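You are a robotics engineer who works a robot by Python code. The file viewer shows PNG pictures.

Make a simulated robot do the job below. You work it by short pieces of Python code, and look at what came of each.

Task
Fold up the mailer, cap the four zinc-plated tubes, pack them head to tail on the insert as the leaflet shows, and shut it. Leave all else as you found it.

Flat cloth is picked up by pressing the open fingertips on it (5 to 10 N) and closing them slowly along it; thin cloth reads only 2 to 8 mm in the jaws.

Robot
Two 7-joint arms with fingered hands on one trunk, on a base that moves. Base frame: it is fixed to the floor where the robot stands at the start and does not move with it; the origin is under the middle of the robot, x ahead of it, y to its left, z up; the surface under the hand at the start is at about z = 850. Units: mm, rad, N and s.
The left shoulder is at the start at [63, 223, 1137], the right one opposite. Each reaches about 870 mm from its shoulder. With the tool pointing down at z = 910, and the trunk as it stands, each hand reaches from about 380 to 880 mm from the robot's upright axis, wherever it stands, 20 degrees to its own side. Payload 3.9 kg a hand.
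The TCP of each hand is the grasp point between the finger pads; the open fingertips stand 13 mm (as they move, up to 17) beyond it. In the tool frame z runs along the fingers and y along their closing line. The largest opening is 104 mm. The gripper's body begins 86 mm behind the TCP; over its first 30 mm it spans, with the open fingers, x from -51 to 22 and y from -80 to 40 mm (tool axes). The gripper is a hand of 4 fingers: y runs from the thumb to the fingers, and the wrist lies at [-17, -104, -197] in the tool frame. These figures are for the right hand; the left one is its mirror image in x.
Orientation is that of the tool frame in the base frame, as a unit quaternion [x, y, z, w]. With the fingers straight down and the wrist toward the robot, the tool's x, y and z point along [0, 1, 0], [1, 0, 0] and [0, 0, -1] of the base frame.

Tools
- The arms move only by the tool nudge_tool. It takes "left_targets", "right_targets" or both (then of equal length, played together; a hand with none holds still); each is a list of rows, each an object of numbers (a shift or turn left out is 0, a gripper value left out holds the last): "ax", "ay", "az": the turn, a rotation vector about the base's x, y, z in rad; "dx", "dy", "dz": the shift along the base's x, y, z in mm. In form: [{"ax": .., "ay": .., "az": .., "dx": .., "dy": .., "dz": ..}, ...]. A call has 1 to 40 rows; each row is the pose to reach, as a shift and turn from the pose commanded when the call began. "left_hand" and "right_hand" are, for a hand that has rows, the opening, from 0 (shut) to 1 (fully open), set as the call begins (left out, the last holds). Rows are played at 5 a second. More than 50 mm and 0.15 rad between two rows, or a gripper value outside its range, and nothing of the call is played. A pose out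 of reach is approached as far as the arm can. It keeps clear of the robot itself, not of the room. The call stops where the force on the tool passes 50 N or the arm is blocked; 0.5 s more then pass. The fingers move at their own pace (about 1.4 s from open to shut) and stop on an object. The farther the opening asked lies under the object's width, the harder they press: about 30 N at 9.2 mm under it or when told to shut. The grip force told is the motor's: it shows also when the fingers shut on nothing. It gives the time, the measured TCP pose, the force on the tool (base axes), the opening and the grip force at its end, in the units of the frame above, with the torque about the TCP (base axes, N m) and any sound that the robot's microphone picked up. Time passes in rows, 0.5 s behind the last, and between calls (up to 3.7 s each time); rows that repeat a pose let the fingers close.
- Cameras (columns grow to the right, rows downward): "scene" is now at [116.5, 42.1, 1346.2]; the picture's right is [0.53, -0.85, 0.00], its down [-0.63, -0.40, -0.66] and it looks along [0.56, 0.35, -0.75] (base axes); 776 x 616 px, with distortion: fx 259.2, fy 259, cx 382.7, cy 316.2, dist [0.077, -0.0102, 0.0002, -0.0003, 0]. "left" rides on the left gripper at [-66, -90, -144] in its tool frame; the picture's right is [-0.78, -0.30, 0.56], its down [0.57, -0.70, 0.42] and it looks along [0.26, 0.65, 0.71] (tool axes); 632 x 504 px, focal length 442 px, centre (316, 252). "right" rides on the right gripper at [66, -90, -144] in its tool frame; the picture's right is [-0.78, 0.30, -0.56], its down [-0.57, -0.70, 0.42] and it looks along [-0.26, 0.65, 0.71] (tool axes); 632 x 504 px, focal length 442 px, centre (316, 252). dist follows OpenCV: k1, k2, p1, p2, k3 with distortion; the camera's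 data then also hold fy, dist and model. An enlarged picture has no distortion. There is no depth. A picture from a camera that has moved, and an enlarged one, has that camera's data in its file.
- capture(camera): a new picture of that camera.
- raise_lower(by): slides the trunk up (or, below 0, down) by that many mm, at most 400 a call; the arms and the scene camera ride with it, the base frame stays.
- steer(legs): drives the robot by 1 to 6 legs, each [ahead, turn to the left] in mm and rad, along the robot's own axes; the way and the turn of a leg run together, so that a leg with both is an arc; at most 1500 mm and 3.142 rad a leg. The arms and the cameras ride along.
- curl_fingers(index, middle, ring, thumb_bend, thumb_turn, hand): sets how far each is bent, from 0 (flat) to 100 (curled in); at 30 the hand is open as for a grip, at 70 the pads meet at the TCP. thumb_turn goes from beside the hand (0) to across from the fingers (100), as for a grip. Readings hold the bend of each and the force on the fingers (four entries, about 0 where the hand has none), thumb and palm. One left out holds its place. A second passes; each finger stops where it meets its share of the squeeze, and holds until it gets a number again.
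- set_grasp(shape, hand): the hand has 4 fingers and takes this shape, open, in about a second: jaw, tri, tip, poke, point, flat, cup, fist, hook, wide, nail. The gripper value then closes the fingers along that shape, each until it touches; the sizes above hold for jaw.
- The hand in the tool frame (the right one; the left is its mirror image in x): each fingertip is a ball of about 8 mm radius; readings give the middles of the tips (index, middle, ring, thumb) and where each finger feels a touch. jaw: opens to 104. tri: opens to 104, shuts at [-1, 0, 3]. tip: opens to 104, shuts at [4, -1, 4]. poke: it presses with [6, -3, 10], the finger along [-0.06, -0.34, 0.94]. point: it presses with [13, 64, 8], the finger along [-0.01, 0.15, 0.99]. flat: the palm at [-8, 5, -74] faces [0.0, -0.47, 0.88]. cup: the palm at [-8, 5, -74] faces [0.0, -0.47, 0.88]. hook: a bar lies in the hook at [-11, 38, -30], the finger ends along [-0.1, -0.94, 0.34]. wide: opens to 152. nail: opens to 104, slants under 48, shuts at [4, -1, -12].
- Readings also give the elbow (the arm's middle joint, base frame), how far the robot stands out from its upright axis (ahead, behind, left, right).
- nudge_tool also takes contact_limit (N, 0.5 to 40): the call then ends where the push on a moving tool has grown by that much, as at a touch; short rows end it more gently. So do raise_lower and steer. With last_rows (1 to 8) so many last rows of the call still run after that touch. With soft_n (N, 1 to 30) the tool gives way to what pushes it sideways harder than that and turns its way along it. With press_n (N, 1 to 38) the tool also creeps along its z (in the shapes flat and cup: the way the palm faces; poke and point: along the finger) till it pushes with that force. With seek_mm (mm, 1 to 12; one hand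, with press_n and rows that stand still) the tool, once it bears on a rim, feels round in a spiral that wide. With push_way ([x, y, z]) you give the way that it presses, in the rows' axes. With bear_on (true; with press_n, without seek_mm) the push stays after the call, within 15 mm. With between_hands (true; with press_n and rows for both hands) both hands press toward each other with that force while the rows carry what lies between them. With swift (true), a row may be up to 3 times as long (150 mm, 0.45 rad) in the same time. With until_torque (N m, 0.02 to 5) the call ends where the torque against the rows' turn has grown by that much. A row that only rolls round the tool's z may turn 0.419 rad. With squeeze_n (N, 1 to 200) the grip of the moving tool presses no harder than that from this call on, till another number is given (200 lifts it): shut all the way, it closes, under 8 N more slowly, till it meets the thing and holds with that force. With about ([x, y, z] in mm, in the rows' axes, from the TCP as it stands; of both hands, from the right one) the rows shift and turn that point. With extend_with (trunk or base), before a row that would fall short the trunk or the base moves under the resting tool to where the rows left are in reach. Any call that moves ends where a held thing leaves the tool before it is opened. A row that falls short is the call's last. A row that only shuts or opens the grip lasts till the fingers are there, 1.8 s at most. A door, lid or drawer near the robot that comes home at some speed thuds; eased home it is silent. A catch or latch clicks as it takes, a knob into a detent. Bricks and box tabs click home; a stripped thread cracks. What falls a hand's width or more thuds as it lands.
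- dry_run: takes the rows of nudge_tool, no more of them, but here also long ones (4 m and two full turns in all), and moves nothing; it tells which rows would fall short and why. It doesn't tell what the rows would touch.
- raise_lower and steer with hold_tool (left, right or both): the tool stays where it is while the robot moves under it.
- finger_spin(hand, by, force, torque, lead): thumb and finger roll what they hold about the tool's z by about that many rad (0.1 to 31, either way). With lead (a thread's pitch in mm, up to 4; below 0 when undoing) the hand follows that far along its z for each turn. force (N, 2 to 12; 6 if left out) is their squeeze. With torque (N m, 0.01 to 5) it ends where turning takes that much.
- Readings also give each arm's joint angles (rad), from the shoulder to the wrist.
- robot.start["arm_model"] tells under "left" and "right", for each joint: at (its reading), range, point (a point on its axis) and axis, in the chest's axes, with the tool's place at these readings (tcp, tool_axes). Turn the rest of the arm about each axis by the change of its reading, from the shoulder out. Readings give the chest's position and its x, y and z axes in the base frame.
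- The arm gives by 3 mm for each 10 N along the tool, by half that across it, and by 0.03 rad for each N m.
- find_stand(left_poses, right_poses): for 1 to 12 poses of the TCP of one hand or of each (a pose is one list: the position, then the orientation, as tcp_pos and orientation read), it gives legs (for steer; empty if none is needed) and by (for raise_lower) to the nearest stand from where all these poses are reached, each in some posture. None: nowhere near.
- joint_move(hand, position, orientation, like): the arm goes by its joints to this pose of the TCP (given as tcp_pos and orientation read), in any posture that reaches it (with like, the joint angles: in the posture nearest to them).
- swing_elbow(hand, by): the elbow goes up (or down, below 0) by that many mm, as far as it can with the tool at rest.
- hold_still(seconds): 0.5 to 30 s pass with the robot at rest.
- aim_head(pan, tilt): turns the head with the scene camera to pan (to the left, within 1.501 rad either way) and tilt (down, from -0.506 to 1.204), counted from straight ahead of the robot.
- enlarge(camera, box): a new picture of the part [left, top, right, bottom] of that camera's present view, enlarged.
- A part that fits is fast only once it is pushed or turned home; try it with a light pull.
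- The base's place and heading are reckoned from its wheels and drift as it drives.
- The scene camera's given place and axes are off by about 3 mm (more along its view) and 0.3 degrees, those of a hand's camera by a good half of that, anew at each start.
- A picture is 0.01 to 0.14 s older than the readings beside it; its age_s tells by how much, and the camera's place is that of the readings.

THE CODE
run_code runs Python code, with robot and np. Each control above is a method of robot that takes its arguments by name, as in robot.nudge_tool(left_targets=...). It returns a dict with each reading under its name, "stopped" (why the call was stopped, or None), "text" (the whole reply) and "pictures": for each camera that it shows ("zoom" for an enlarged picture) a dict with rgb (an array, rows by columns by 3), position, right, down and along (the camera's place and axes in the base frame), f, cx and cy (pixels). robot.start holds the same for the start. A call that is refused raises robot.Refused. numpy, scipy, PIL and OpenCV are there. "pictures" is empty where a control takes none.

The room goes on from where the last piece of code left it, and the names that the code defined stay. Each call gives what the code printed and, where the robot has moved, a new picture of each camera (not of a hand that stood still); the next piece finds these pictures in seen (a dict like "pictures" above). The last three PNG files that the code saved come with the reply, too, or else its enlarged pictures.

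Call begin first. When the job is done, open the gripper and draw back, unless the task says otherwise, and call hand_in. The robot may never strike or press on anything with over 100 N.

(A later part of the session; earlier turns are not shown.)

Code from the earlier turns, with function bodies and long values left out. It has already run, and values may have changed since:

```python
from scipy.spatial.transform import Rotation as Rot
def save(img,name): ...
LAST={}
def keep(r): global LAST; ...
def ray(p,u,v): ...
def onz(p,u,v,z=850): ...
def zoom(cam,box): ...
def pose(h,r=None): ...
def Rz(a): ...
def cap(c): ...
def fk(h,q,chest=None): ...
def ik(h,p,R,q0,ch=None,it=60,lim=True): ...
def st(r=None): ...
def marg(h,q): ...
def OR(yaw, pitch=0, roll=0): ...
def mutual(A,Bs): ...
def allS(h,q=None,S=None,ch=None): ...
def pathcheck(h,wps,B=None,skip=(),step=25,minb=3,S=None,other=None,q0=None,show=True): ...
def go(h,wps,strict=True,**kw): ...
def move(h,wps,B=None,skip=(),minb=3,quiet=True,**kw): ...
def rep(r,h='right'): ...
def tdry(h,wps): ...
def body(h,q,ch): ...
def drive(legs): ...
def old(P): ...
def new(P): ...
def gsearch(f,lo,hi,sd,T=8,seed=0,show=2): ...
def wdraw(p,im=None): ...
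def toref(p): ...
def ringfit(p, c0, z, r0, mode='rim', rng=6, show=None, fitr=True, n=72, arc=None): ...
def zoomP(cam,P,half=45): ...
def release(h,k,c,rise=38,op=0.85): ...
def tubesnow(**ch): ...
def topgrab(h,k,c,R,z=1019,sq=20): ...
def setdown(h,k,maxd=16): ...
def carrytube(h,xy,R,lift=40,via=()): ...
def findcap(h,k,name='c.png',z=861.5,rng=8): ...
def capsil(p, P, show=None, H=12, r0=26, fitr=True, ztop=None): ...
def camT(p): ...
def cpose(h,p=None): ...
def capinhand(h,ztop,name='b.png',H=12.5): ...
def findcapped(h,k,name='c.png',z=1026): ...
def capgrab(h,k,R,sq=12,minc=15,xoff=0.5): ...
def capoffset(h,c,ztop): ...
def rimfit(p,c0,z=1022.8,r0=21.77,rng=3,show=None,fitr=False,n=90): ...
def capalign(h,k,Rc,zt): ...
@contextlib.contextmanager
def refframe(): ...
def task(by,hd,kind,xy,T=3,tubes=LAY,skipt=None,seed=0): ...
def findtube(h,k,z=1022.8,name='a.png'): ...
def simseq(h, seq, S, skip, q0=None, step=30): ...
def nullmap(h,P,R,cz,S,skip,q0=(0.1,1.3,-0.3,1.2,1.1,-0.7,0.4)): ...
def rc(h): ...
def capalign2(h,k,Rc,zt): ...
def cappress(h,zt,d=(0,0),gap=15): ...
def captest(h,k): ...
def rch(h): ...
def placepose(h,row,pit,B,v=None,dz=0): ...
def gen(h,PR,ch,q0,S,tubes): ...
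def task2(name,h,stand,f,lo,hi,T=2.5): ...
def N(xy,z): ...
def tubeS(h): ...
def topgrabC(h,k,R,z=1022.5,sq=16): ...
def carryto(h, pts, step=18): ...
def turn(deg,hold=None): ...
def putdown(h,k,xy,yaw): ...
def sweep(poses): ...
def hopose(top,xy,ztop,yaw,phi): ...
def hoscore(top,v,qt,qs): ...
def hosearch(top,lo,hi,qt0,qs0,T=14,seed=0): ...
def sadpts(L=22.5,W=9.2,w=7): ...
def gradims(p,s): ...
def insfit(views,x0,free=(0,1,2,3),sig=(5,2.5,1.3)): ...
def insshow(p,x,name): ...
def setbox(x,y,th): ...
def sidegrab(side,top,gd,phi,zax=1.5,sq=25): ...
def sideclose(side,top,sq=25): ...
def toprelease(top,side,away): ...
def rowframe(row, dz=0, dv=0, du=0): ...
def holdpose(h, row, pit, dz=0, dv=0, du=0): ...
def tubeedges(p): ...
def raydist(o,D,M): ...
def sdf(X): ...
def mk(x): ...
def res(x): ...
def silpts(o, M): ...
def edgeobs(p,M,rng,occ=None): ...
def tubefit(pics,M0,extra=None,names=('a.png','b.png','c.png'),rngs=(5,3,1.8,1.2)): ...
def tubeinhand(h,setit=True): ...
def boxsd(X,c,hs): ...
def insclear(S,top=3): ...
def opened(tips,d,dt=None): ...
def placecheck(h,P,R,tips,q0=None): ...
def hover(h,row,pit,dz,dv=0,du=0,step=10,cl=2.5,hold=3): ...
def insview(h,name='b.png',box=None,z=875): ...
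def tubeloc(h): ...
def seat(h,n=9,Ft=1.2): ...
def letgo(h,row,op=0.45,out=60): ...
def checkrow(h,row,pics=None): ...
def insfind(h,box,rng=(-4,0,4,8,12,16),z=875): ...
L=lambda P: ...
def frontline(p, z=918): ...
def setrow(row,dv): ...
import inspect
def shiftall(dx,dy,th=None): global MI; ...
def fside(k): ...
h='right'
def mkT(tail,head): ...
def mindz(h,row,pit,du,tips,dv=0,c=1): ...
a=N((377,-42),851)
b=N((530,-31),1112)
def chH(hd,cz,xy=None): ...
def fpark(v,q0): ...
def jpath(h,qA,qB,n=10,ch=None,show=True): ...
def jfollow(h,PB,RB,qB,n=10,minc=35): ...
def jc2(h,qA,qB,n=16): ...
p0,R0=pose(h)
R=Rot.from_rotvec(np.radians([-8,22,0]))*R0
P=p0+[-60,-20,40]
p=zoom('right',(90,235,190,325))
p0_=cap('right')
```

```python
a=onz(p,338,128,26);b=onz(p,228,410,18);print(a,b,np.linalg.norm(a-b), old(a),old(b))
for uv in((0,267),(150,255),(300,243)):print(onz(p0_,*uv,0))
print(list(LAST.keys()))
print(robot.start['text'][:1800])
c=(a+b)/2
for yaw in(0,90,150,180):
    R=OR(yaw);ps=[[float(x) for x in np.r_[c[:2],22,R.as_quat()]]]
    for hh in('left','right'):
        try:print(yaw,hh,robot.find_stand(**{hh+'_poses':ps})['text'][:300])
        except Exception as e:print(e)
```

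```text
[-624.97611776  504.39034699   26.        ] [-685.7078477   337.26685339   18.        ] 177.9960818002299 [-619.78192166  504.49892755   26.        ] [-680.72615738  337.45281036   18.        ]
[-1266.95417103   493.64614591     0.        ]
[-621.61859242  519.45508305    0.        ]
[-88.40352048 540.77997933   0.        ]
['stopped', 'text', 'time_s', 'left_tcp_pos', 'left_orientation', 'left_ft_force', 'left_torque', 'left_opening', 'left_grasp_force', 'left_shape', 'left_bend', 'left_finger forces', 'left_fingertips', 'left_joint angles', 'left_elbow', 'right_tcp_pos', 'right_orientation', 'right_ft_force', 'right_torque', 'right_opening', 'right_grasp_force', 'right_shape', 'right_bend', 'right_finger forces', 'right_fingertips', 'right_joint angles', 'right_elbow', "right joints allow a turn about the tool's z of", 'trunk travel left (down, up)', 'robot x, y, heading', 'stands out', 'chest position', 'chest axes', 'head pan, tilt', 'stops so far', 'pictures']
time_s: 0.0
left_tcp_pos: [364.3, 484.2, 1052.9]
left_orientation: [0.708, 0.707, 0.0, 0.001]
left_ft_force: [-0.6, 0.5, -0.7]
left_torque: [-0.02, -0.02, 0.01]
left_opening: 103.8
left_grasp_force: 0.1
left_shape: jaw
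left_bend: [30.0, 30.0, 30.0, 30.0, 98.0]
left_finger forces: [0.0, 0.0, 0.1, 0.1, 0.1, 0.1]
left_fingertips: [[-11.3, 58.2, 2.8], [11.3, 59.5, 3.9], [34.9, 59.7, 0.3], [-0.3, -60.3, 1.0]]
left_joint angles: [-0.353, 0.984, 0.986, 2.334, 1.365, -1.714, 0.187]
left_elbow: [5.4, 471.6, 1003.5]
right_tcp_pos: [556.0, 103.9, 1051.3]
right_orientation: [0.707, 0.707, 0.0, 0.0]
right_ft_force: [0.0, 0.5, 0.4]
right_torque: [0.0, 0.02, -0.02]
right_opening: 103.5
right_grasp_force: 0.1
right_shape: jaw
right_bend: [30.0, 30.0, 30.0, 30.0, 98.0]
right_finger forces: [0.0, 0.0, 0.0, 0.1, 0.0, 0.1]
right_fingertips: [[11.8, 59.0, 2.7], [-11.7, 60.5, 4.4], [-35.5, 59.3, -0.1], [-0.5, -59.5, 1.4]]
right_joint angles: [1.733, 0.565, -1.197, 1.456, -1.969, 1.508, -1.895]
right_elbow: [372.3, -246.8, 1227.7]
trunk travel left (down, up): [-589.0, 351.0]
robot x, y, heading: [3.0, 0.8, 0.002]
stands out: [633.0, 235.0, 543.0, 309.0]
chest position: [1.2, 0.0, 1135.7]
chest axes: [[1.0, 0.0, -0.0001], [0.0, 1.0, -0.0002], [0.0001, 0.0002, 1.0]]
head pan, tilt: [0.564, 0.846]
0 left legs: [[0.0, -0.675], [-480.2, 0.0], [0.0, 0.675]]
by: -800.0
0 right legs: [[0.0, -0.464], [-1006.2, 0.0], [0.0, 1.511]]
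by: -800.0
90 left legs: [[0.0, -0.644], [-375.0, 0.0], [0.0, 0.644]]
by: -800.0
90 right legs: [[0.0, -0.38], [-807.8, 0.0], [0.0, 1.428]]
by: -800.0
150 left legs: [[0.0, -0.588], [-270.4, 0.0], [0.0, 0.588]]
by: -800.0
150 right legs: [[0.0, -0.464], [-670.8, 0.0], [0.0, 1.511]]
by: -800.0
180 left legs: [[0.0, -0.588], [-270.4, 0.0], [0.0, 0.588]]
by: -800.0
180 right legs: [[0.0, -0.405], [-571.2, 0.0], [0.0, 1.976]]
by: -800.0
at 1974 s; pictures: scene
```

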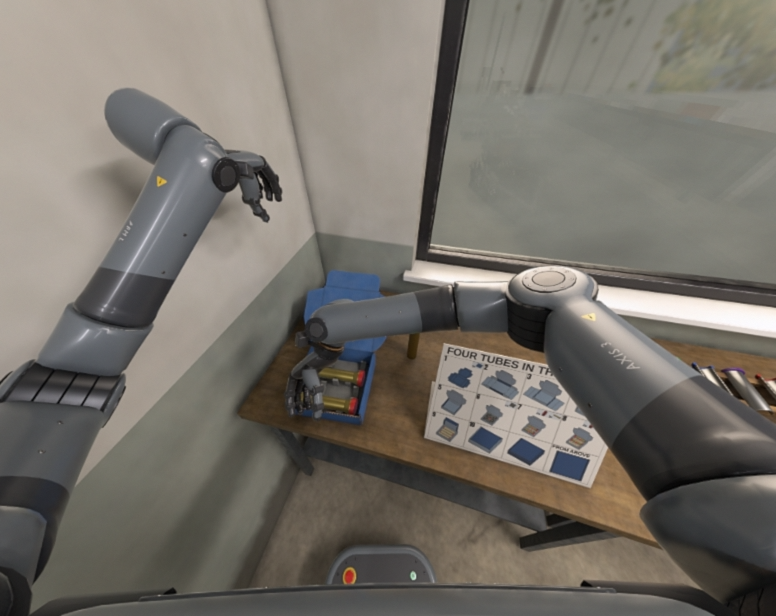

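```python
TF=dict(head=old(a),tail=old(b))
keep(robot.aim_head(pan=1.5,tilt=0.55));pL=cap('scene');save(pL['rgb'],'a.png')
keep(robot.aim_head(pan=-1.5,tilt=0.55));pR=cap('scene');save(pR['rgb'],'b.png')
```

```text
at 1979 s; pictures: scene, a.png, b.png
```

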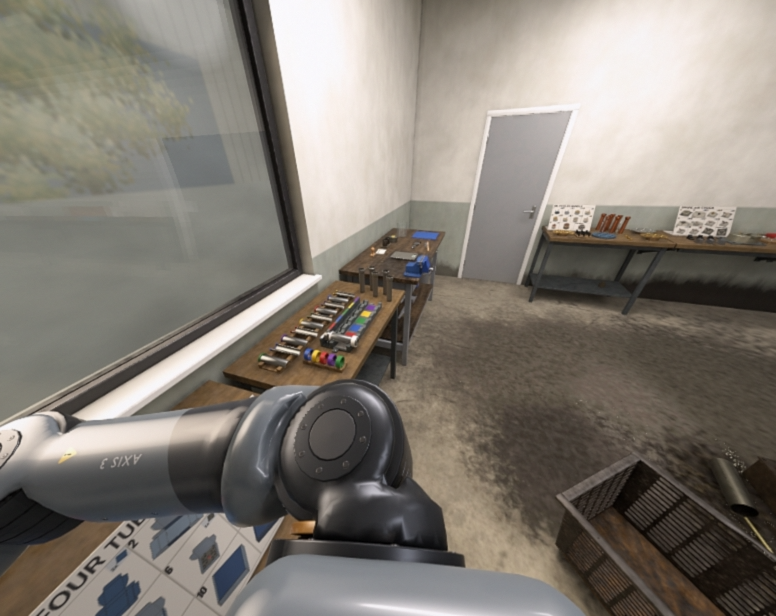

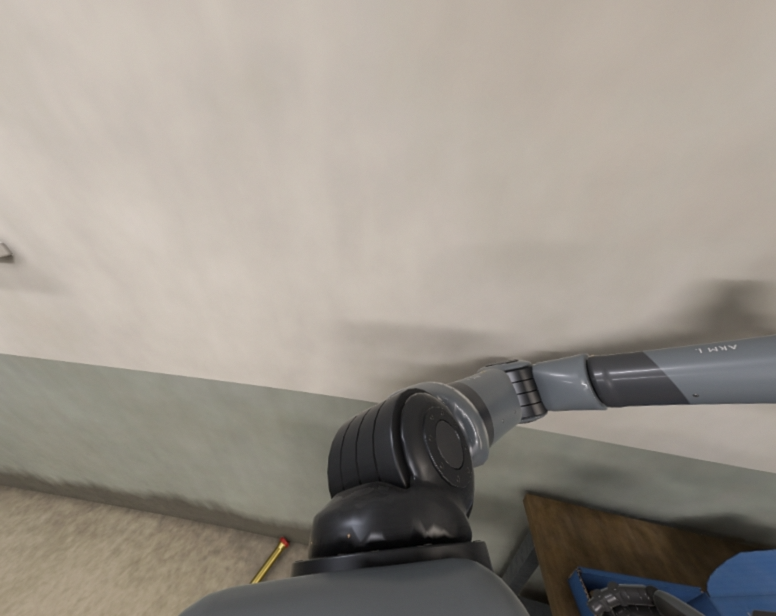

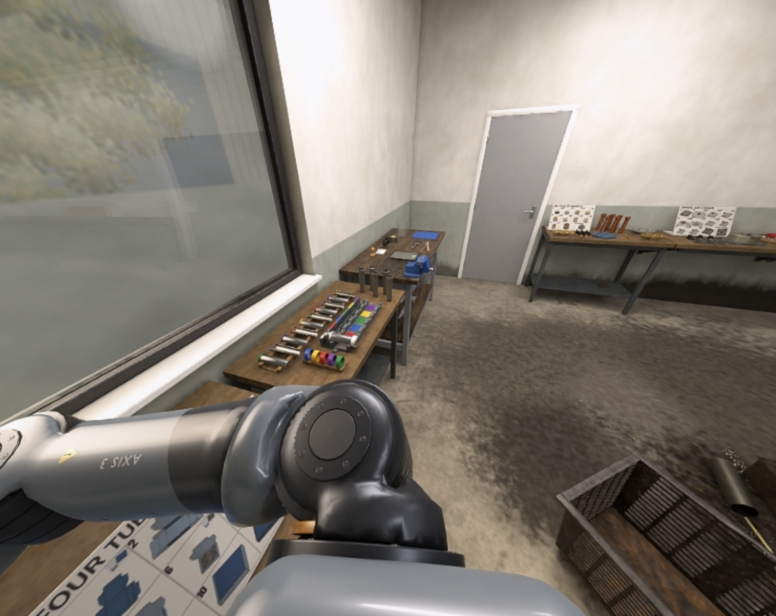

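```python
b0=onz(pR,556,546,0);print('crate corner foot',b0.round())
o,d=ray(pR,558,495);t=np.linalg.norm(b0[:2]-o[:2])/np.linalg.norm(d[:2]);ztop=(o+d*t)[2];print('top',ztop)
for uv in((558,495),(640,455),(660,615),(775,560)):print(uv,onz(pR,*uv,ztop).round())
print('foot2',onz(pR,605,612,0).round())
print('tube',onz(pL,284,541,26).round(),'left floor',onz(pL,0,487,0).round(),onz(pL,0,615,0).round(),onz(pL,180,615,0).round())
keep(robot.aim_head(pan=-1.5,tilt=0.95));pR2=cap('scene');save(pR2['rgb'],'a.png')
keep(robot.aim_head(pan=1.5,tilt=0.95));pL2=cap('scene');save(pL2['rgb'],'b.png')
```

```text
crate corner foot [-549. -964.    0.]
top 324.63530947746426
(558, 495) [ -477. -1008.   325.]
(640, 455) [ -883. -1391.   325.]
(660, 615) [-720. -736.  325.]
(775, 560) [-1169. -1088.   325.]
foot2 [-696. -804.    0.]
tube [-635.  501.   26.] left floor [-2341.   416.     0.] [-1647.    67.     0.] [-931.  211.    0.]
at 1984 s; pictures: scene, a.png, b.png
```

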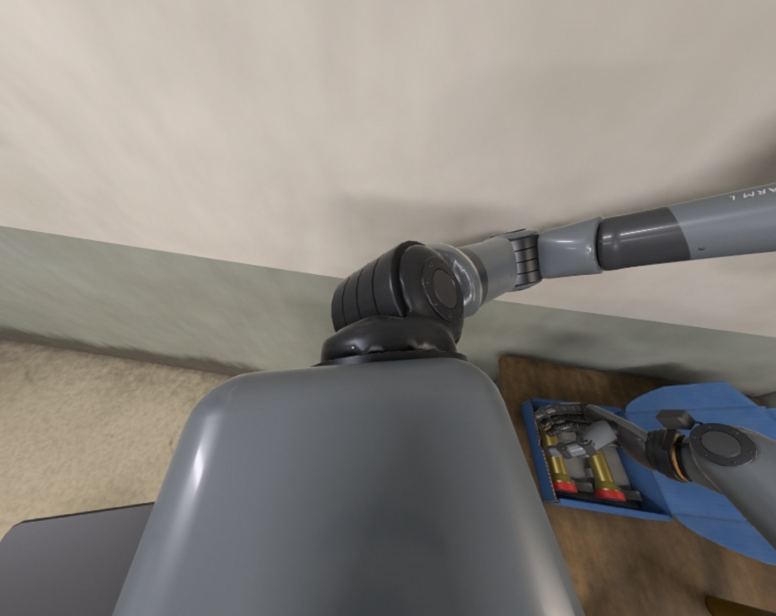

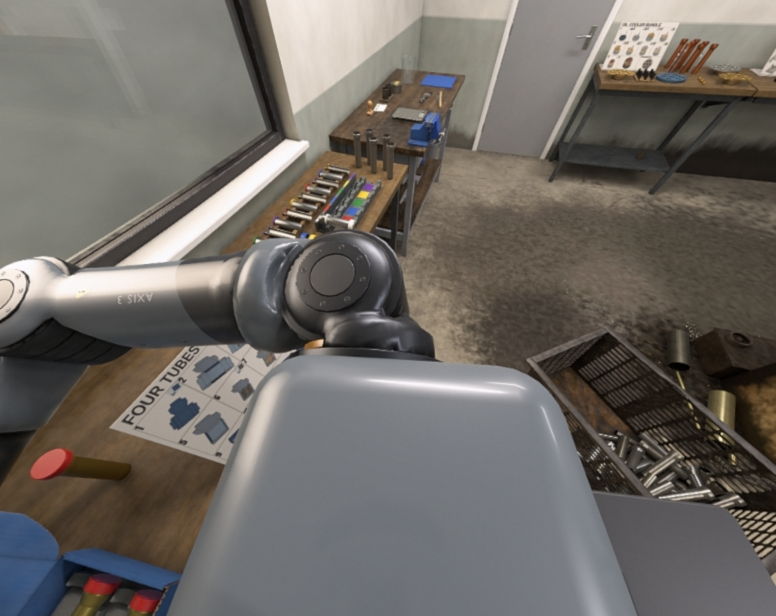

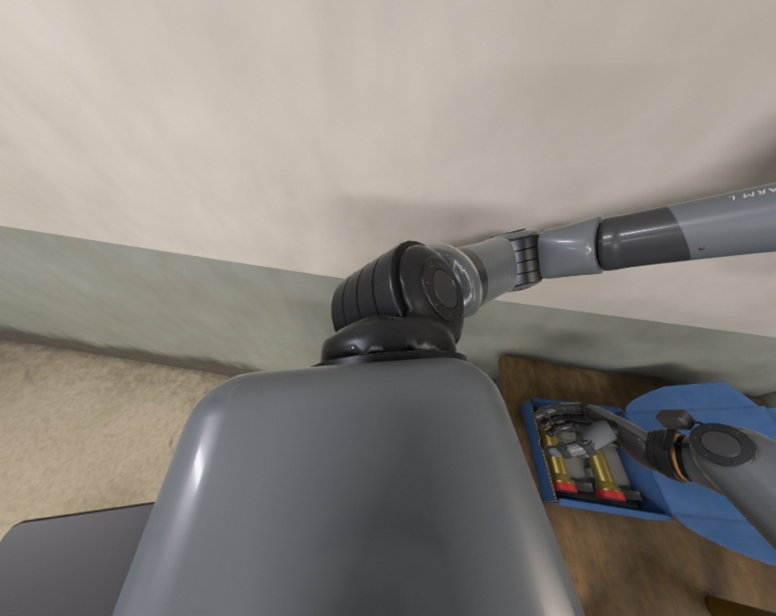

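```python
a=new(TF['head']);b=new(TF['tail']);ax=(a-b)/np.linalg.norm(a-b);cT=b+ax*95;yawT=np.degrees(np.arctan2(-ax[0],ax[1]));print(cT,yawT)
wall=lambda X:(519+.039*(X[...,0]+621)-X[...,1])
crate=lambda X:(X[...,0]+720)*.745+(X[...,1]+736)*.667
def ffloor(v,q0):
    bx,by,hd,cz,pit=v;ch=chH(hd,cz,np.array([bx,by]));R=OR(yawT,pit);q=np.array([.1,.4,-.3,1.0,.6,-.7,0.])+(q0-[.8,.5,-.5,.9,.6,-.8,.5])*.6 if q0[0]>.9e9 else q0
    q,e,_=ik('left',cT,R,q,ch,it=30)
    if e>2:return -100-e,q,None
    q2,e2,_=ik('left',cT+[0,-30,200],R,q,ch,it=20)
    S=body('left',q,ch)+body('left',q2,ch);X=np.array([s[1] for s in S]);rr=np.array([s[2] for s in S]);w=(wall(X)-rr);w=w[[i for i,s in enumerate(S) if s[0] not in('palm','flange','cam','wrist','wristback')]].min()
    B=np.array([bx,by]);m=min(marg('left',q),marg('left',q2));dist=np.linalg.norm(cT[:2]-B)
    s=min(w,m[0]*250,crate(B)-290,wall(B)-290,dist-420,130)-e2*10
    return s,q,(round(w),m,round(crate(B)-290),round(dist),fk('left',q,ch)[2][3].round())
o=gsearch(ffloor,[-1100,-300,0,560,-5],[-500,150,100,720,20],np.array([60,60,15,30,8]),T=20,show=4)
```

```text
[-653.29413227  426.46393982   22.26975691] -19.970857613515395
   60 [-638. -118.    4.  666.   -5.] [ 0.08  1.21 -2.13  1.21  1.47  1.   -0.14] (60, (0.32, 3), 183, 544, array([-601.,  371.,  540.]))
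   59 [-945.   46.   56.  570.   -5.] [ 0.36  0.21 -0.82  1.38  0.72 -0.99 -0.61] (59, (0.53, 6), 64, 480, array([-1048.,   350.,   308.]))
   58 [-994.   91.   33.  569.   -4.] [-0.02  0.17 -0.43  1.63  0.45 -1.05 -0.58] (58, (0.35, 4), 58, 478, array([-1058.,   360.,   282.]))
   57 [-744.  -46.   62.  560.   -5.] [ 0.68  0.94 -1.34  1.68  1.4  -0.6  -0.72] (57, (0.26, 4), 152, 481, array([-1001.,   366.,   426.]))
at 1984 s; pictures: none, as the robot has not moved
```

```python
ax2=np.r_[ax[:2]/np.linalg.norm(ax[:2]),0];T1=b+ax*42;T1b=T1-ax2*90;T2=cT-ax2*90
def ffloor(v,q0):
    bx,by,hd,cz,pit=v;ch=chH(hd,cz,np.array([bx,by]));R=OR(yawT,pit);q=q0;S=[];m=(9,0)
    for P in (T1,T1b,T2+[0,0,220]):
        q,e,_=ik('left',P,R,q,ch,it=25)
        if e>2:return -100-e,q,None
        if P is T1:qq=q
        S+=[s for s in body('left',q,ch) if s[0] in('elbow','fore','upper')];m=min(m,marg('left',q))
    X=np.array([s[1] for s in S]);rr=np.array([s[2] for s in S]);w=(wall(X)-rr).min()
    B=np.array([bx,by]);dist=np.linalg.norm(T1b[:2]-B)
    s=min(w,m[0]*200,crate(B)-290,wall(B)-290,dist-360,130)
    return s,qq,(round(w),m,round(crate(B)-290),round(dist),fk('left',qq,ch)[2][3].round())
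rs=np.random.RandomState(1);res=[]
for bx,by,hd in((-650,-180,75),(-700,-150,60),(-750,-120,50),(-750,-120,65),(-850,-50,45),(-700,-150,45),(-620,-150,60),(-620,-150,40)):
    for cz in (570,640):
        best=max((ffloor([bx,by,hd,cz,-6],np.array([.7,.6,-1.1,1.2,1.2,-.7,-.7])+rs.randn(7)*.25*i/3) for i in range(4)),key=lambda t:t[0])
        print(bx,by,hd,cz,round(best[0]),best[1].round(2),best[2])
```

```text
-650 -180 75 570 85 [ 0.7   0.68 -1.1   1.2   1.62 -0.95 -1.31] (85, (0.57, 4), 133, 475, array([-927.,  177.,  404.]))
-650 -180 75 640 70 [ 0.71  0.42 -1.05  0.74  1.67 -0.94 -1.59] (70, (0.68, 4), 133, 475, array([-857.,  170.,  447.]))
-700 -150 60 570 62 [ 0.34  0.9  -0.84  1.55  1.42 -0.87 -1.06] (96, (0.31, 4), 116, 442, array([-981.,  220.,  394.]))
-700 -150 60 640 82 [ 0.47  0.79 -1.06  1.26  1.59 -0.72 -1.25] (88, (0.41, 4), 116, 442, array([-938.,  233.,  453.]))
-750 -120 50 570 26 [ 0.32  1.1  -1.02  1.73  1.4  -0.61 -0.81] (105, (0.13, 4), 99, 415, array([-1003.,   301.,   434.]))
-750 -120 50 640 50 [ 0.34  0.92 -1.06  1.46  1.47 -0.56 -1.  ] (99, (0.25, 4), 99, 415, array([-969.,  290.,  464.]))
-750 -120 65 570 55 [ 0.56  0.78 -1.11  1.52  1.37 -0.79 -0.9 ] (102, (0.31, 4), 99, 415, array([-1008.,   258.,   395.]))
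-750 -120 65 640 55 [ 0.56  0.61 -1.14  1.22  1.45 -0.72 -1.1 ] (95, (0.43, 4), 99, 415, array([-966.,  247.,  438.]))
-850 -50 45 570 13 [ 0.21  0.9  -0.93  1.79  0.96 -0.7  -0.43] (36, (0.07, 4), 71, 373, array([-1053.,   358.,   382.]))
-850 -50 45 640 13 [ 0.32  0.82 -1.13  1.54  1.04 -0.51 -0.5 ] (35, (0.2, 4), 71, 373, array([-1017.,   361.,   440.]))
-700 -150 45 570 36 [ 0.19  1.28 -0.94  1.72  1.69 -0.54 -1.06] (96, (0.18, 4), 116, 442, array([-959.,  286.,  472.]))
-700 -150 45 640 54 [ 0.22  1.08 -0.98  1.44  1.75 -0.54 -1.25] (88, (0.27, 4), 116, 442, array([-928.,  276.,  490.]))
-620 -150 60 570 54 [ 0.35  1.13 -0.97  1.61  1.68 -0.74 -1.23] (89, (0.27, 4), 175, 450, array([-943.,  227.,  444.]))
-620 -150 60 640 76 [ 0.28  0.88 -0.86  1.31  1.61 -0.8  -1.4 ] (80, (0.38, 4), 175, 450, array([-907.,  207.,  455.]))
-620 -150 40 570 12 [ 1.07  1.42 -2.51  1.71  0.97  0.45 -0.05] (86, (0.06, 3), 175, 450, array([-780.,  352.,  570.]))
-620 -150 40 640 2 [ 0.02  1.25 -0.91  1.45  2.16 -0.49 -1.64] (67, (0.01, 5), 175, 450, array([-864.,  285.,  528.]))
at 1984 s; pictures: none, as the robot has not moved
```

```python
keep(robot.aim_head(pan=0.0,tilt=0.8))
h='right'
for P,R in ((np.array([330,120,1200.]),OR(80,0)),(np.array([390,-20,1260.]),OR(60,5)),(np.array([410,-130,1260.]),OR(45,10))):
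    r=move(h,[(P,R)],step=30,astep=.12,minb=40);assert rc(h)>40
for P,R in ((np.array([450,330,1300.]),OR(0,10)),(np.array([370,270,1200.]),OR(-20,5))):
    r=move('left',[(P,R)],step=30,astep=.12,minb=40);assert rc('left')>40
st()
```

```text
right box (157, 'ringD-fw') other (162, 'cam/fore') room (246, 'wrist-leaf') marg (0.14, 4) e0
   clear right (251, 'palm-leaf') [(234, 'thumbT-LEAF'), (268, 'middleT-iR'), (268, 'middleT-sR')] elb [ 367. -305. 1537.] q [ 1.71  1.06 -1.88  2.39  0.83 -0.57  1.  ]
right box (148, 'ringT-LEAF') other (248, 'indexK/fore') room (216, 'palm-leaf') marg (0.0, 3) e29
Traceback (most recent call last):
  File "code383", line 4, in <module>
    r=move(h,[(P,R)],step=30,astep=.12,minb=40);assert rc(h)>40
  File "code93", line 4, in move
    if not c['ok']:raise Exception('path not clear')
                   ^^^^^^^^^^^^^^^^^^^^^^^^^^^^^^^^^
Exception: path not clear
at 1988 s; pictures: scene, right
```

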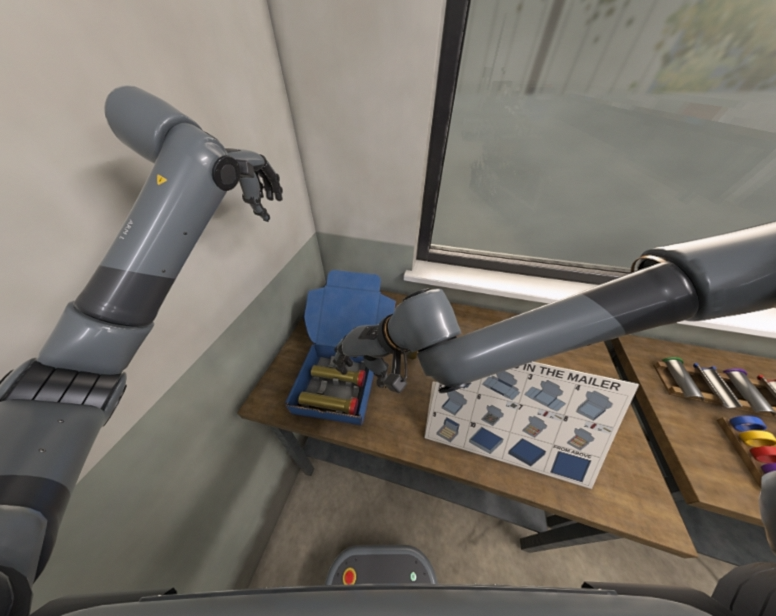

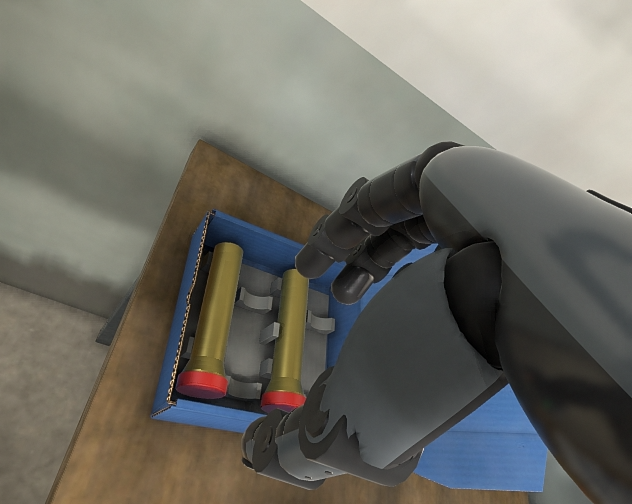

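```python
r=move(h,[(np.array([460,80,1230.]),OR(70,8))],step=30,astep=.12,minb=40);rc(h)
for i in range(2):
    r=keep(robot.swing_elbow(hand=h,by=-140));assert rc(h)>40
r=move(h,[(np.array([460,-60,1230.]),OR(50,20))],step=30,astep=.12,minb=40);rc(h)
for P,R in ((np.array([470,330,1300.]),OR(0,12)),(np.array([420,280,1200.]),OR(-15,10))):
    r=move('left',[(P,R)],step=30,astep=.12,minb=40);assert rc('left')>40
st()
```

```text
right box (142, 'thumbT-LEAF') other (242, 'indexK/fore') room (192, 'palm-leaf') marg (0.14, 4) e0
   clear right (194, 'palm-leaf') [(143, 'thumbT-LEAF'), (240, 'ringT-tubeD'), (288, 'ringT-flR')] elb [ 341. -362. 1547.] q [ 1.69  1.26 -1.91  2.23  0.91 -0.37  0.86]
   clear right (194, 'palm-leaf') [(144, 'thumbT-LEAF'), (240, 'ringT-tubeD'), (288, 'ringT-flR')] elb [ 334. -390. 1412.] q [ 0.95  1.17 -1.06  2.24  1.04 -0.8   0.46]
   clear right (192, 'palm-leaf') [(142, 'thumbT-LEAF'), (238, 'ringT-tubeD'), (285, 'ringT-flR')] elb [ 291. -338. 1266.] q [ 0.52  0.72 -0.55  2.2   0.9  -1.25  0.16]
right box (121, 'middleT-LEAF') other (283, 'indexK/cam') room (180, 'palm-leaf') marg (0.0, 4) e0
   clear right (182, 'palm-leaf') [(122, 'middleT-LEAF'), (263, 'middleT-tubeD'), (345, 'middleT-flR')] elb [ 142. -432. 1244.] q [-0.12  0.82 -0.15  2.51  0.69 -1.02  0.21]
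left box (72, 'elbow-WALL') other (314, 'cam/indexP') room (72, 'elbow-wall') marg (0.41, 4) e0
   clear left (74, 'elbow-wall') [(74, 'elbow-WALL'), (316, 'middleT-lid'), (316, 'middleT-tuck')] elb [  41.  411. 1278.] q [ 0.49  0.77 -0.26  2.1   0.69 -1.37  0.43]
left box (76, 'elbow-WALL') other (267, 'indexP/indexD') room (76, 'elbow-wall') marg (0.3, 4) e0
   clear left (83, 'elbow-wall') [(83, 'elbow-WALL'), (271, 'thumbT-fw'), (277, 'ringT-lid')] elb [ -25.  404. 1247.] q [ 0.22  0.78 -0.32  2.22  0.75 -1.18  0.21]
base [-52.7, -44.6, 0.314] chest [-53.9, -42.0, 1445.3] out [616.0, 236.0, 494.0, 510.0] elb [-25.0, 404.2, 1246.7] [142.8, -435.1, 1242.1] 
 qL [0.225, 0.777, -0.316, 2.215, 0.747, -1.183, 0.211] 
 qR [-0.119, 0.817, -0.15, 2.51, 0.686, -1.021, 0.206]
at 1998 s; pictures: scene, right, left
```

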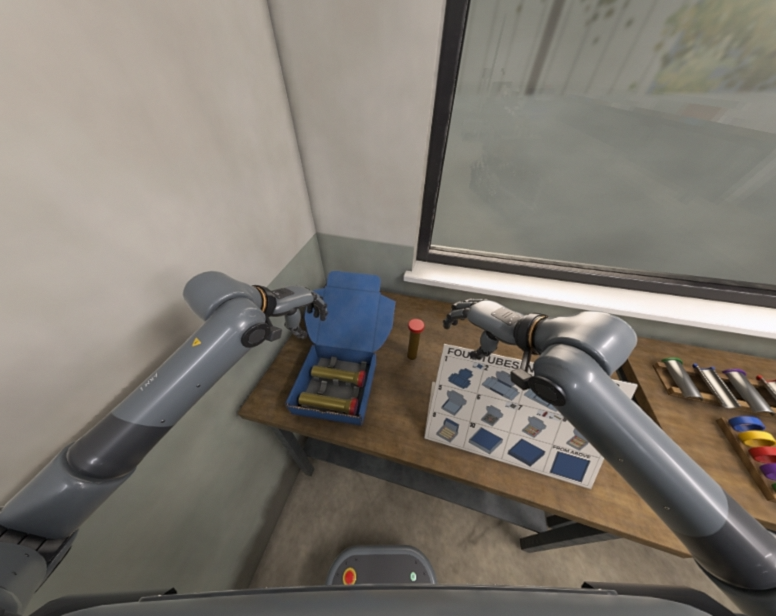

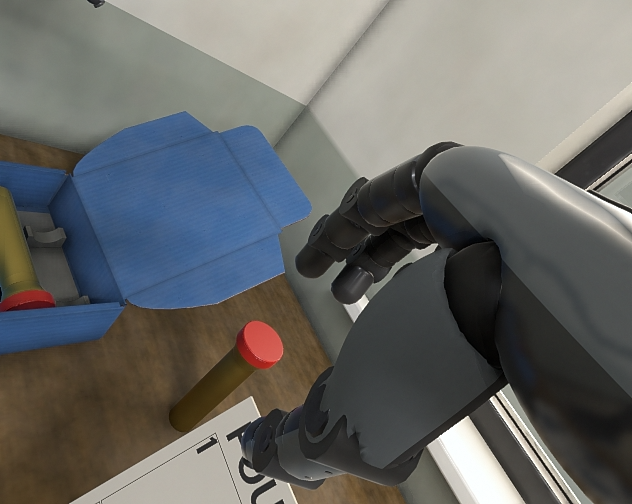

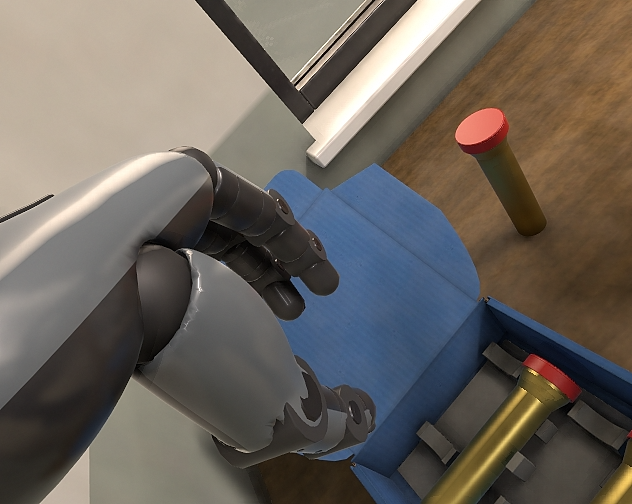

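```python
STAND0=LAST['robot x, y, heading'];x0,y0,h0=STAND0
hd=np.arctan2(y0+170,x0+660);L=np.hypot(y0+170,x0+660)
drive([(0,hd-h0),(-330,0)])
keep(robot.aim_head(pan=-1.5,tilt=0.7));pR=cap('scene')
```

```text
drive [-371.9, -102.9, 0.188] None []
at 2003 s; pictures: scene, right, left
```

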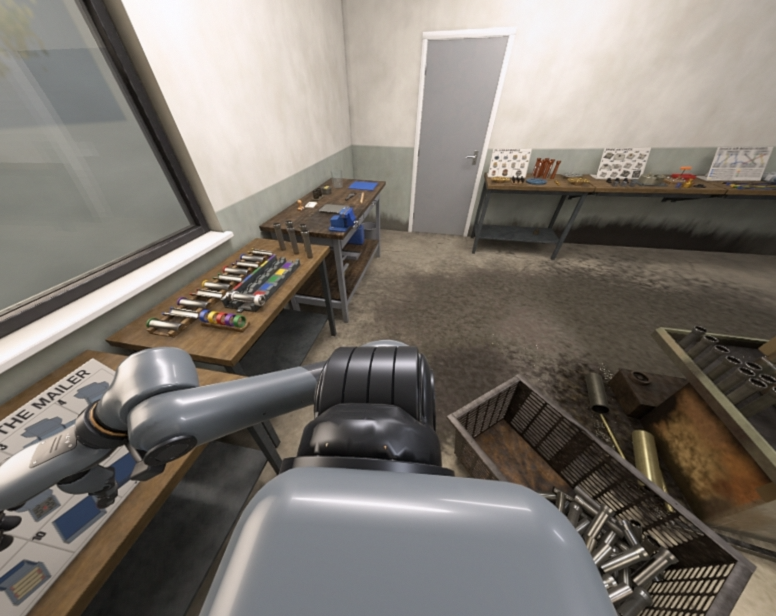

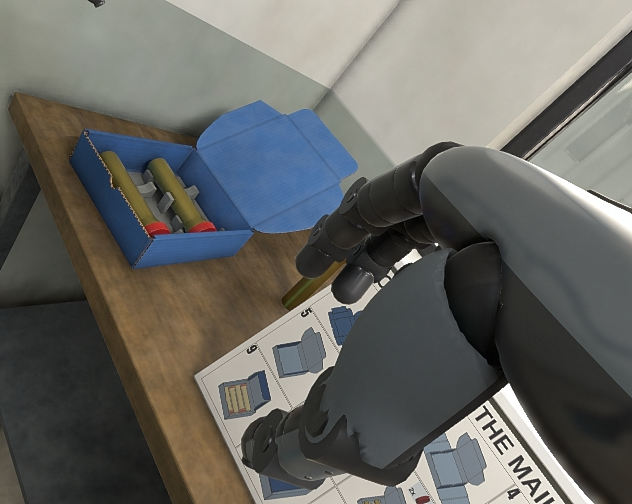

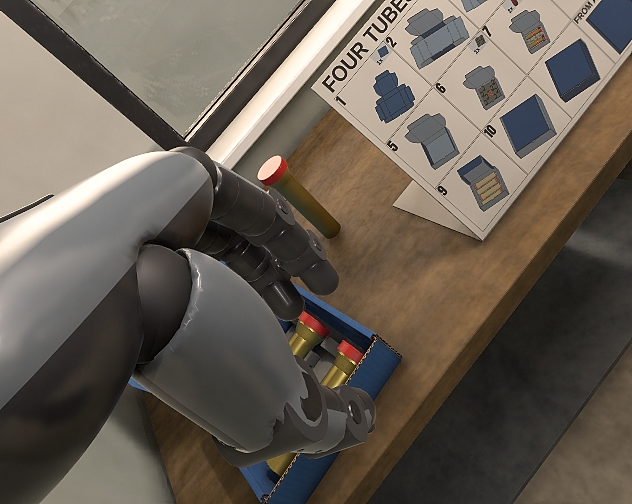

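```python
def tri2(pa,ua,pb,ub):
    o1,d1=ray(pa,*ua);o2,d2=ray(pb,*ub);t=np.linalg.lstsq(np.c_[d1,-d2],o2-o1,rcond=None)[0];return (o1+d1*t[0]+o2+d2*t[1])/2
c1=tri2(pR2,(528,360),pR,(448,416));c2=tri2(pR2,(603,328),pR,(518,376));z=(c1[2]+c2[2])/2;c3=onz(pR,755,567,z);c4=c1+c3-c2
print(c1.round(),c2.round(),c3.round(),c4.round())
def segd(p,a,b):
    t=np.clip((p-a)@(b-a)/((b-a)@(b-a)),0,1);return np.linalg.norm(p-a-t*(b-a))
print(segd(np.array([-660,-170.]),c1[:2],c4[:2]),LAST['stands out'])
```

```text
[-439. -937.  415.] [ -843. -1374.   328.] [-1473.  -711.   371.] [-1069.  -274.   458.]
368.06821328968135 [617.0, 244.0, 494.0, 508.0]
at 2003 s; pictures: none, as the robot has not moved
```

```python
x0,y0,h0=LAST['robot x, y, heading'];drive([(-(x0+645)/np.cos(h0),0)])
def CF(p):
    x0,y0,h0=LAST['robot x, y, heading'];return np.r_[np.array([x0,y0])+Rz(np.degrees(h0)).apply([p[0],p[1],0])[:2],p[2]]
hd0=np.degrees(LAST['robot x, y, heading'][2])
for P,R in ((CF([500,150,1080]),OR(hd0-45,5)),(CF([460,120,1000]),OR(hd0-70,0))):
    r=move('left',[(P,R)],step=30,astep=.12,minb=40);assert rc('left')>40
st();print(mutual(allS('left'),allS('right')))
```

```text
drive [-642.6, -157.3, 0.195] None []
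left box (190, 'elbow-WALL') other (262, 'indexP/indexT') room (190, 'elbow-wall') marg (0.3, 4) e0
   clear left (193, 'elbow-wall') [(193, 'elbow-WALL'), (512, 'ringD-sR'), (513, 'ringD-fw')] elb [-605.  274. 1232.] q [ 0.1   0.78 -0.47  2.12  0.78 -1.01 -0.04]
left box (189, 'elbow-WALL') other (260, 'indexK/indexT') room (189, 'elbow-wall') marg (0.41, 4) e0
   clear left (190, 'elbow-wall') [(190, 'elbow-WALL'), (536, 'ringD-sR'), (537, 'ringD-fw')] elb [-580.  275. 1242.] q [ 0.2   0.8  -0.67  1.97  1.04 -0.97 -0.52]
base [-642.5, -157.3, 0.195] chest [-643.8, -157.3, 1445.8] out [548.0, 238.0, 494.0, 508.0] elb [-580.0, 275.1, 1242.2] [-498.4, -563.8, 1237.8] 
 qL [0.195, 0.801, -0.67, 1.969, 1.04, -0.972, -0.52] 
 qR [-0.12, 0.806, -0.147, 2.512, 0.686, -1.03, 0.199]
(268, 'indexK/indexT')
at 2008 s; pictures: scene, right, left
```

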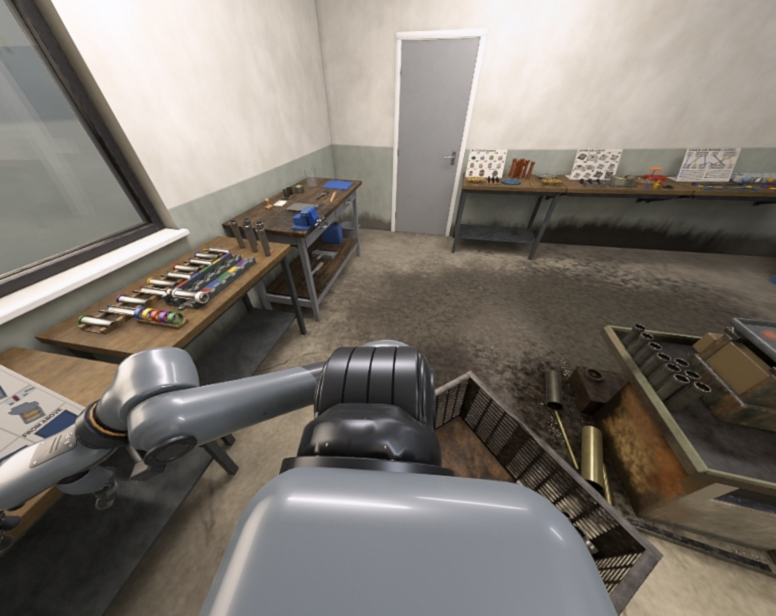

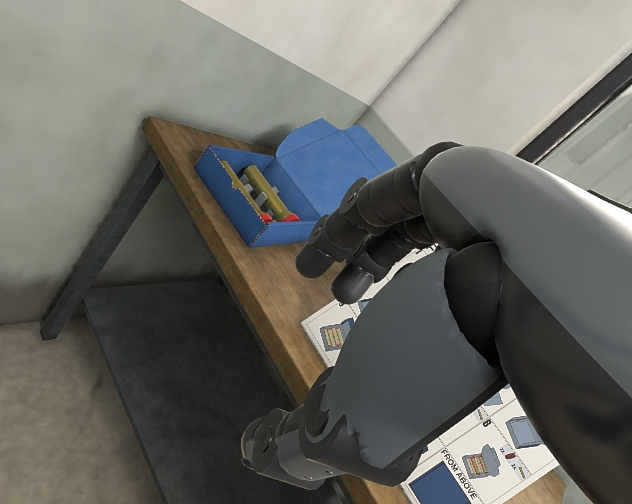

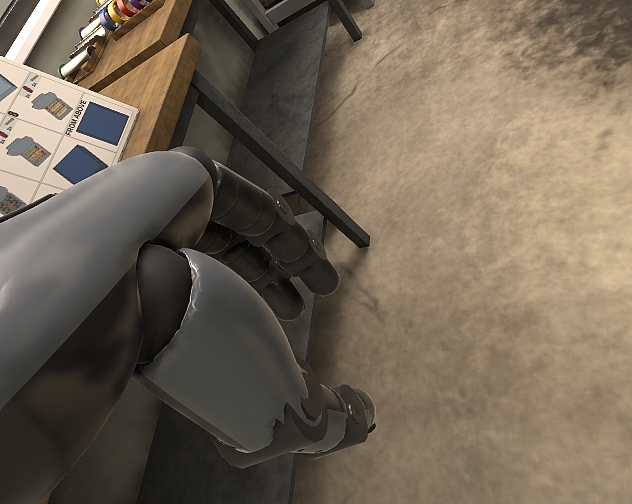

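```python
def wc(h,ch=None,q=None,S=None):
    A=allS(h,q,S,ch);X=np.array([s[1] for s in A]);d=wall(X)-np.array([s[2] for s in A]);i=d.argmin();return round(d[i]),A[i][0]
w=[min(wc(hh,chH(a_,1446)) for hh in('left','right')) for a_ in(20,35,50,68)];print(w)
assert min(w)[0]>50
keep(robot.aim_head(pan=0.25,tilt=0.9))
turn(68-hd0);st()
```

```text
[(163, 'elbow'), (175, 'elbow'), (140, 'wristback'), (130, 'wrist')]
turn [-644.4, -156.4, 1.207] None []
base [-644.4, -156.4, 1.207] chest [-643.6, -157.5, 1445.8] out [547.0, 239.0, 493.0, 508.0] elb [-977.8, 128.8, 1237.6] [-218.2, -251.7, 1241.3] 
 qL [0.202, 0.799, -0.674, 1.967, 1.033, -0.981, -0.508] 
 qR [-0.12, 0.808, -0.147, 2.512, 0.686, -1.03, 0.199]
at 2014 s; pictures: scene, right, left
```

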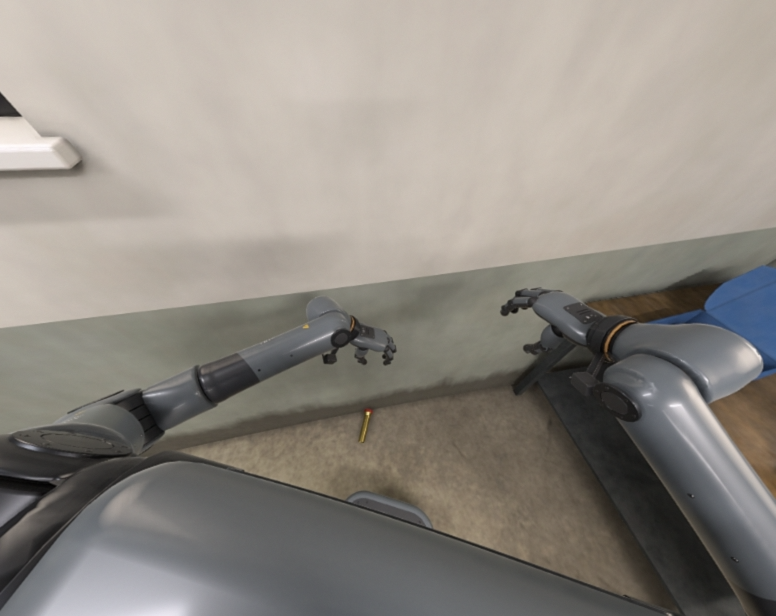

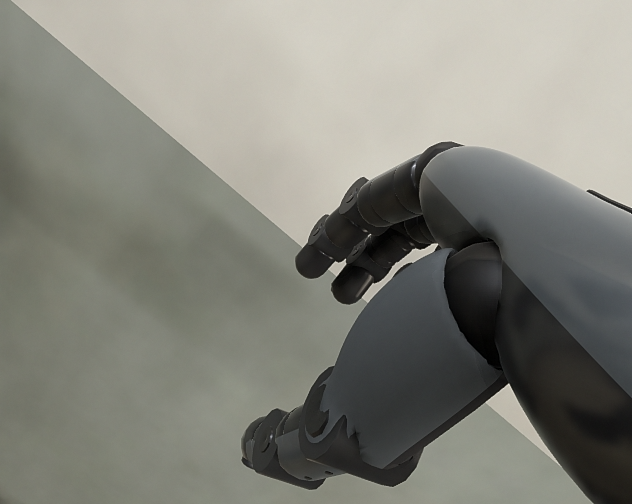

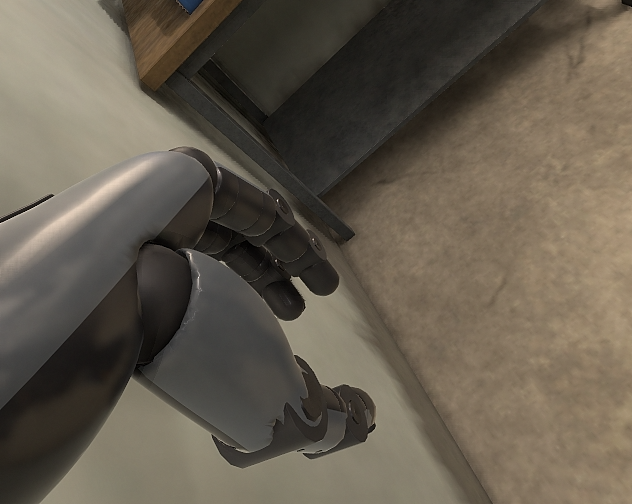

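```python
for by in(-400,-330):
    r=keep(robot.raise_lower(by=by));print(r['stopped'],r['chest position'],r['left_tcp_pos'],r['trunk travel left (down, up)']);assert not r['stopped']
keep(robot.aim_head(pan=0.35,tilt=0.85));st()
```

```text
None [-644.7, -157.3, 1043.9] [-590.1, 317.6, 602.3] [-498.0, 442.0]
None [-644.4, -158.3, 714.4] [-590.6, 317.7, 272.9] [-168.0, 772.0]
base [-644.4, -156.4, 1.207] chest [-644.3, -158.3, 714.4] out [547.0, 239.0, 494.0, 508.0] elb [-976.9, 128.9, 510.9] [-222.5, -252.7, 510.0] 
 qL [0.202, 0.798, -0.672, 1.967, 1.033, -0.983, -0.508] 
 qR [-0.122, 0.808, -0.145, 2.512, 0.688, -1.03, 0.199]
at 2025 s; pictures: scene, right, left
```

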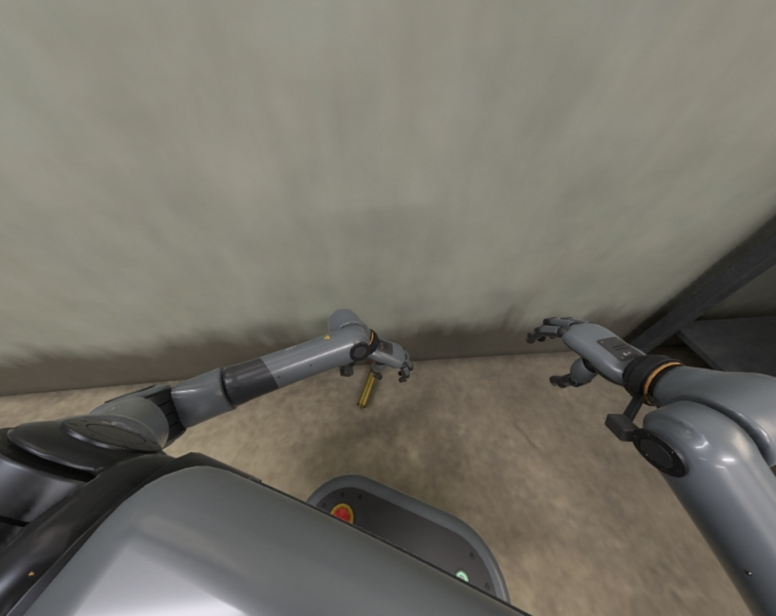

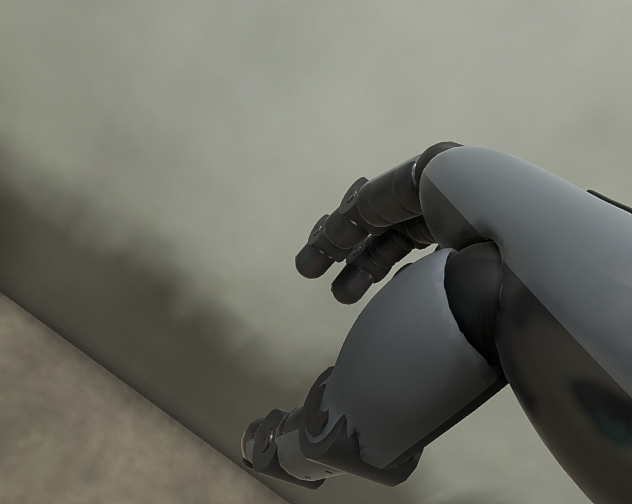

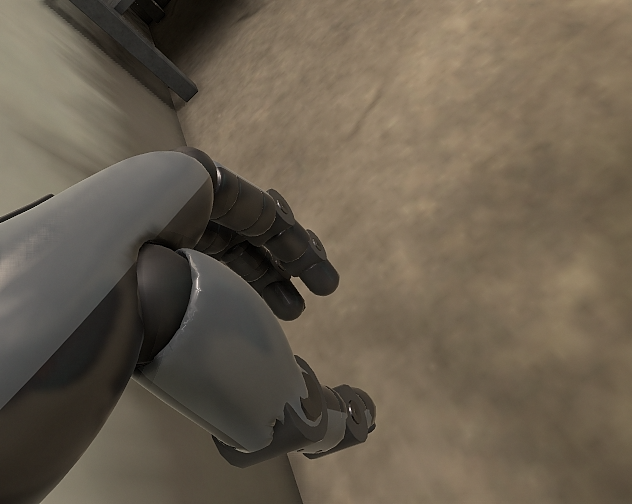

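```python
h='left'
r=keep(robot.raise_lower(by=-100));print(r['stopped'],r['chest position'],r['left_tcp_pos'])
Rf=OR(-20,-6);P=np.array([-735,320,150.]);q,e,_=ik(h,P,Rf,LAST['left_joint angles']);print(q.round(2),e,wc(h,q=q),tdry(h,[(P,Rf)])[:100])
assert wc(h,q=q)[0]>30
r=go(h,[(P,Rf)],step=20,astep=.1,quiet=True,hand=0.66,squeeze_n=200);rep(r,h);print(wc(h),LAST['left_joint angles'])
pS=zoom('scene',(320,330,440,430));save(pS['rgb'],'a.png')
```

```text
None [-644.0, -158.1, 615.4] [-590.1, 317.4, 172.2]
[ 0.12  1.09 -0.59  1.94  1.44 -1.06 -1.09] 0.11997890015641952 (92, 'wristback') every row is in reach
left fingertips at the last pose, as now bent (base frame): [[-712.0, 302.0, 1
None [-735.0, 319.8, 149.7] F [0.3, -0.8, -0.4] op 69.8 0.0 [0.0, 0.0, 0.0, 0.0, 0.0, 0.0] []
(91, 'wristback') [0.108, 1.075, -0.571, 1.934, 1.429, -1.082, -1.094]
at 2029 s; pictures: scene, right, left, a.png
```

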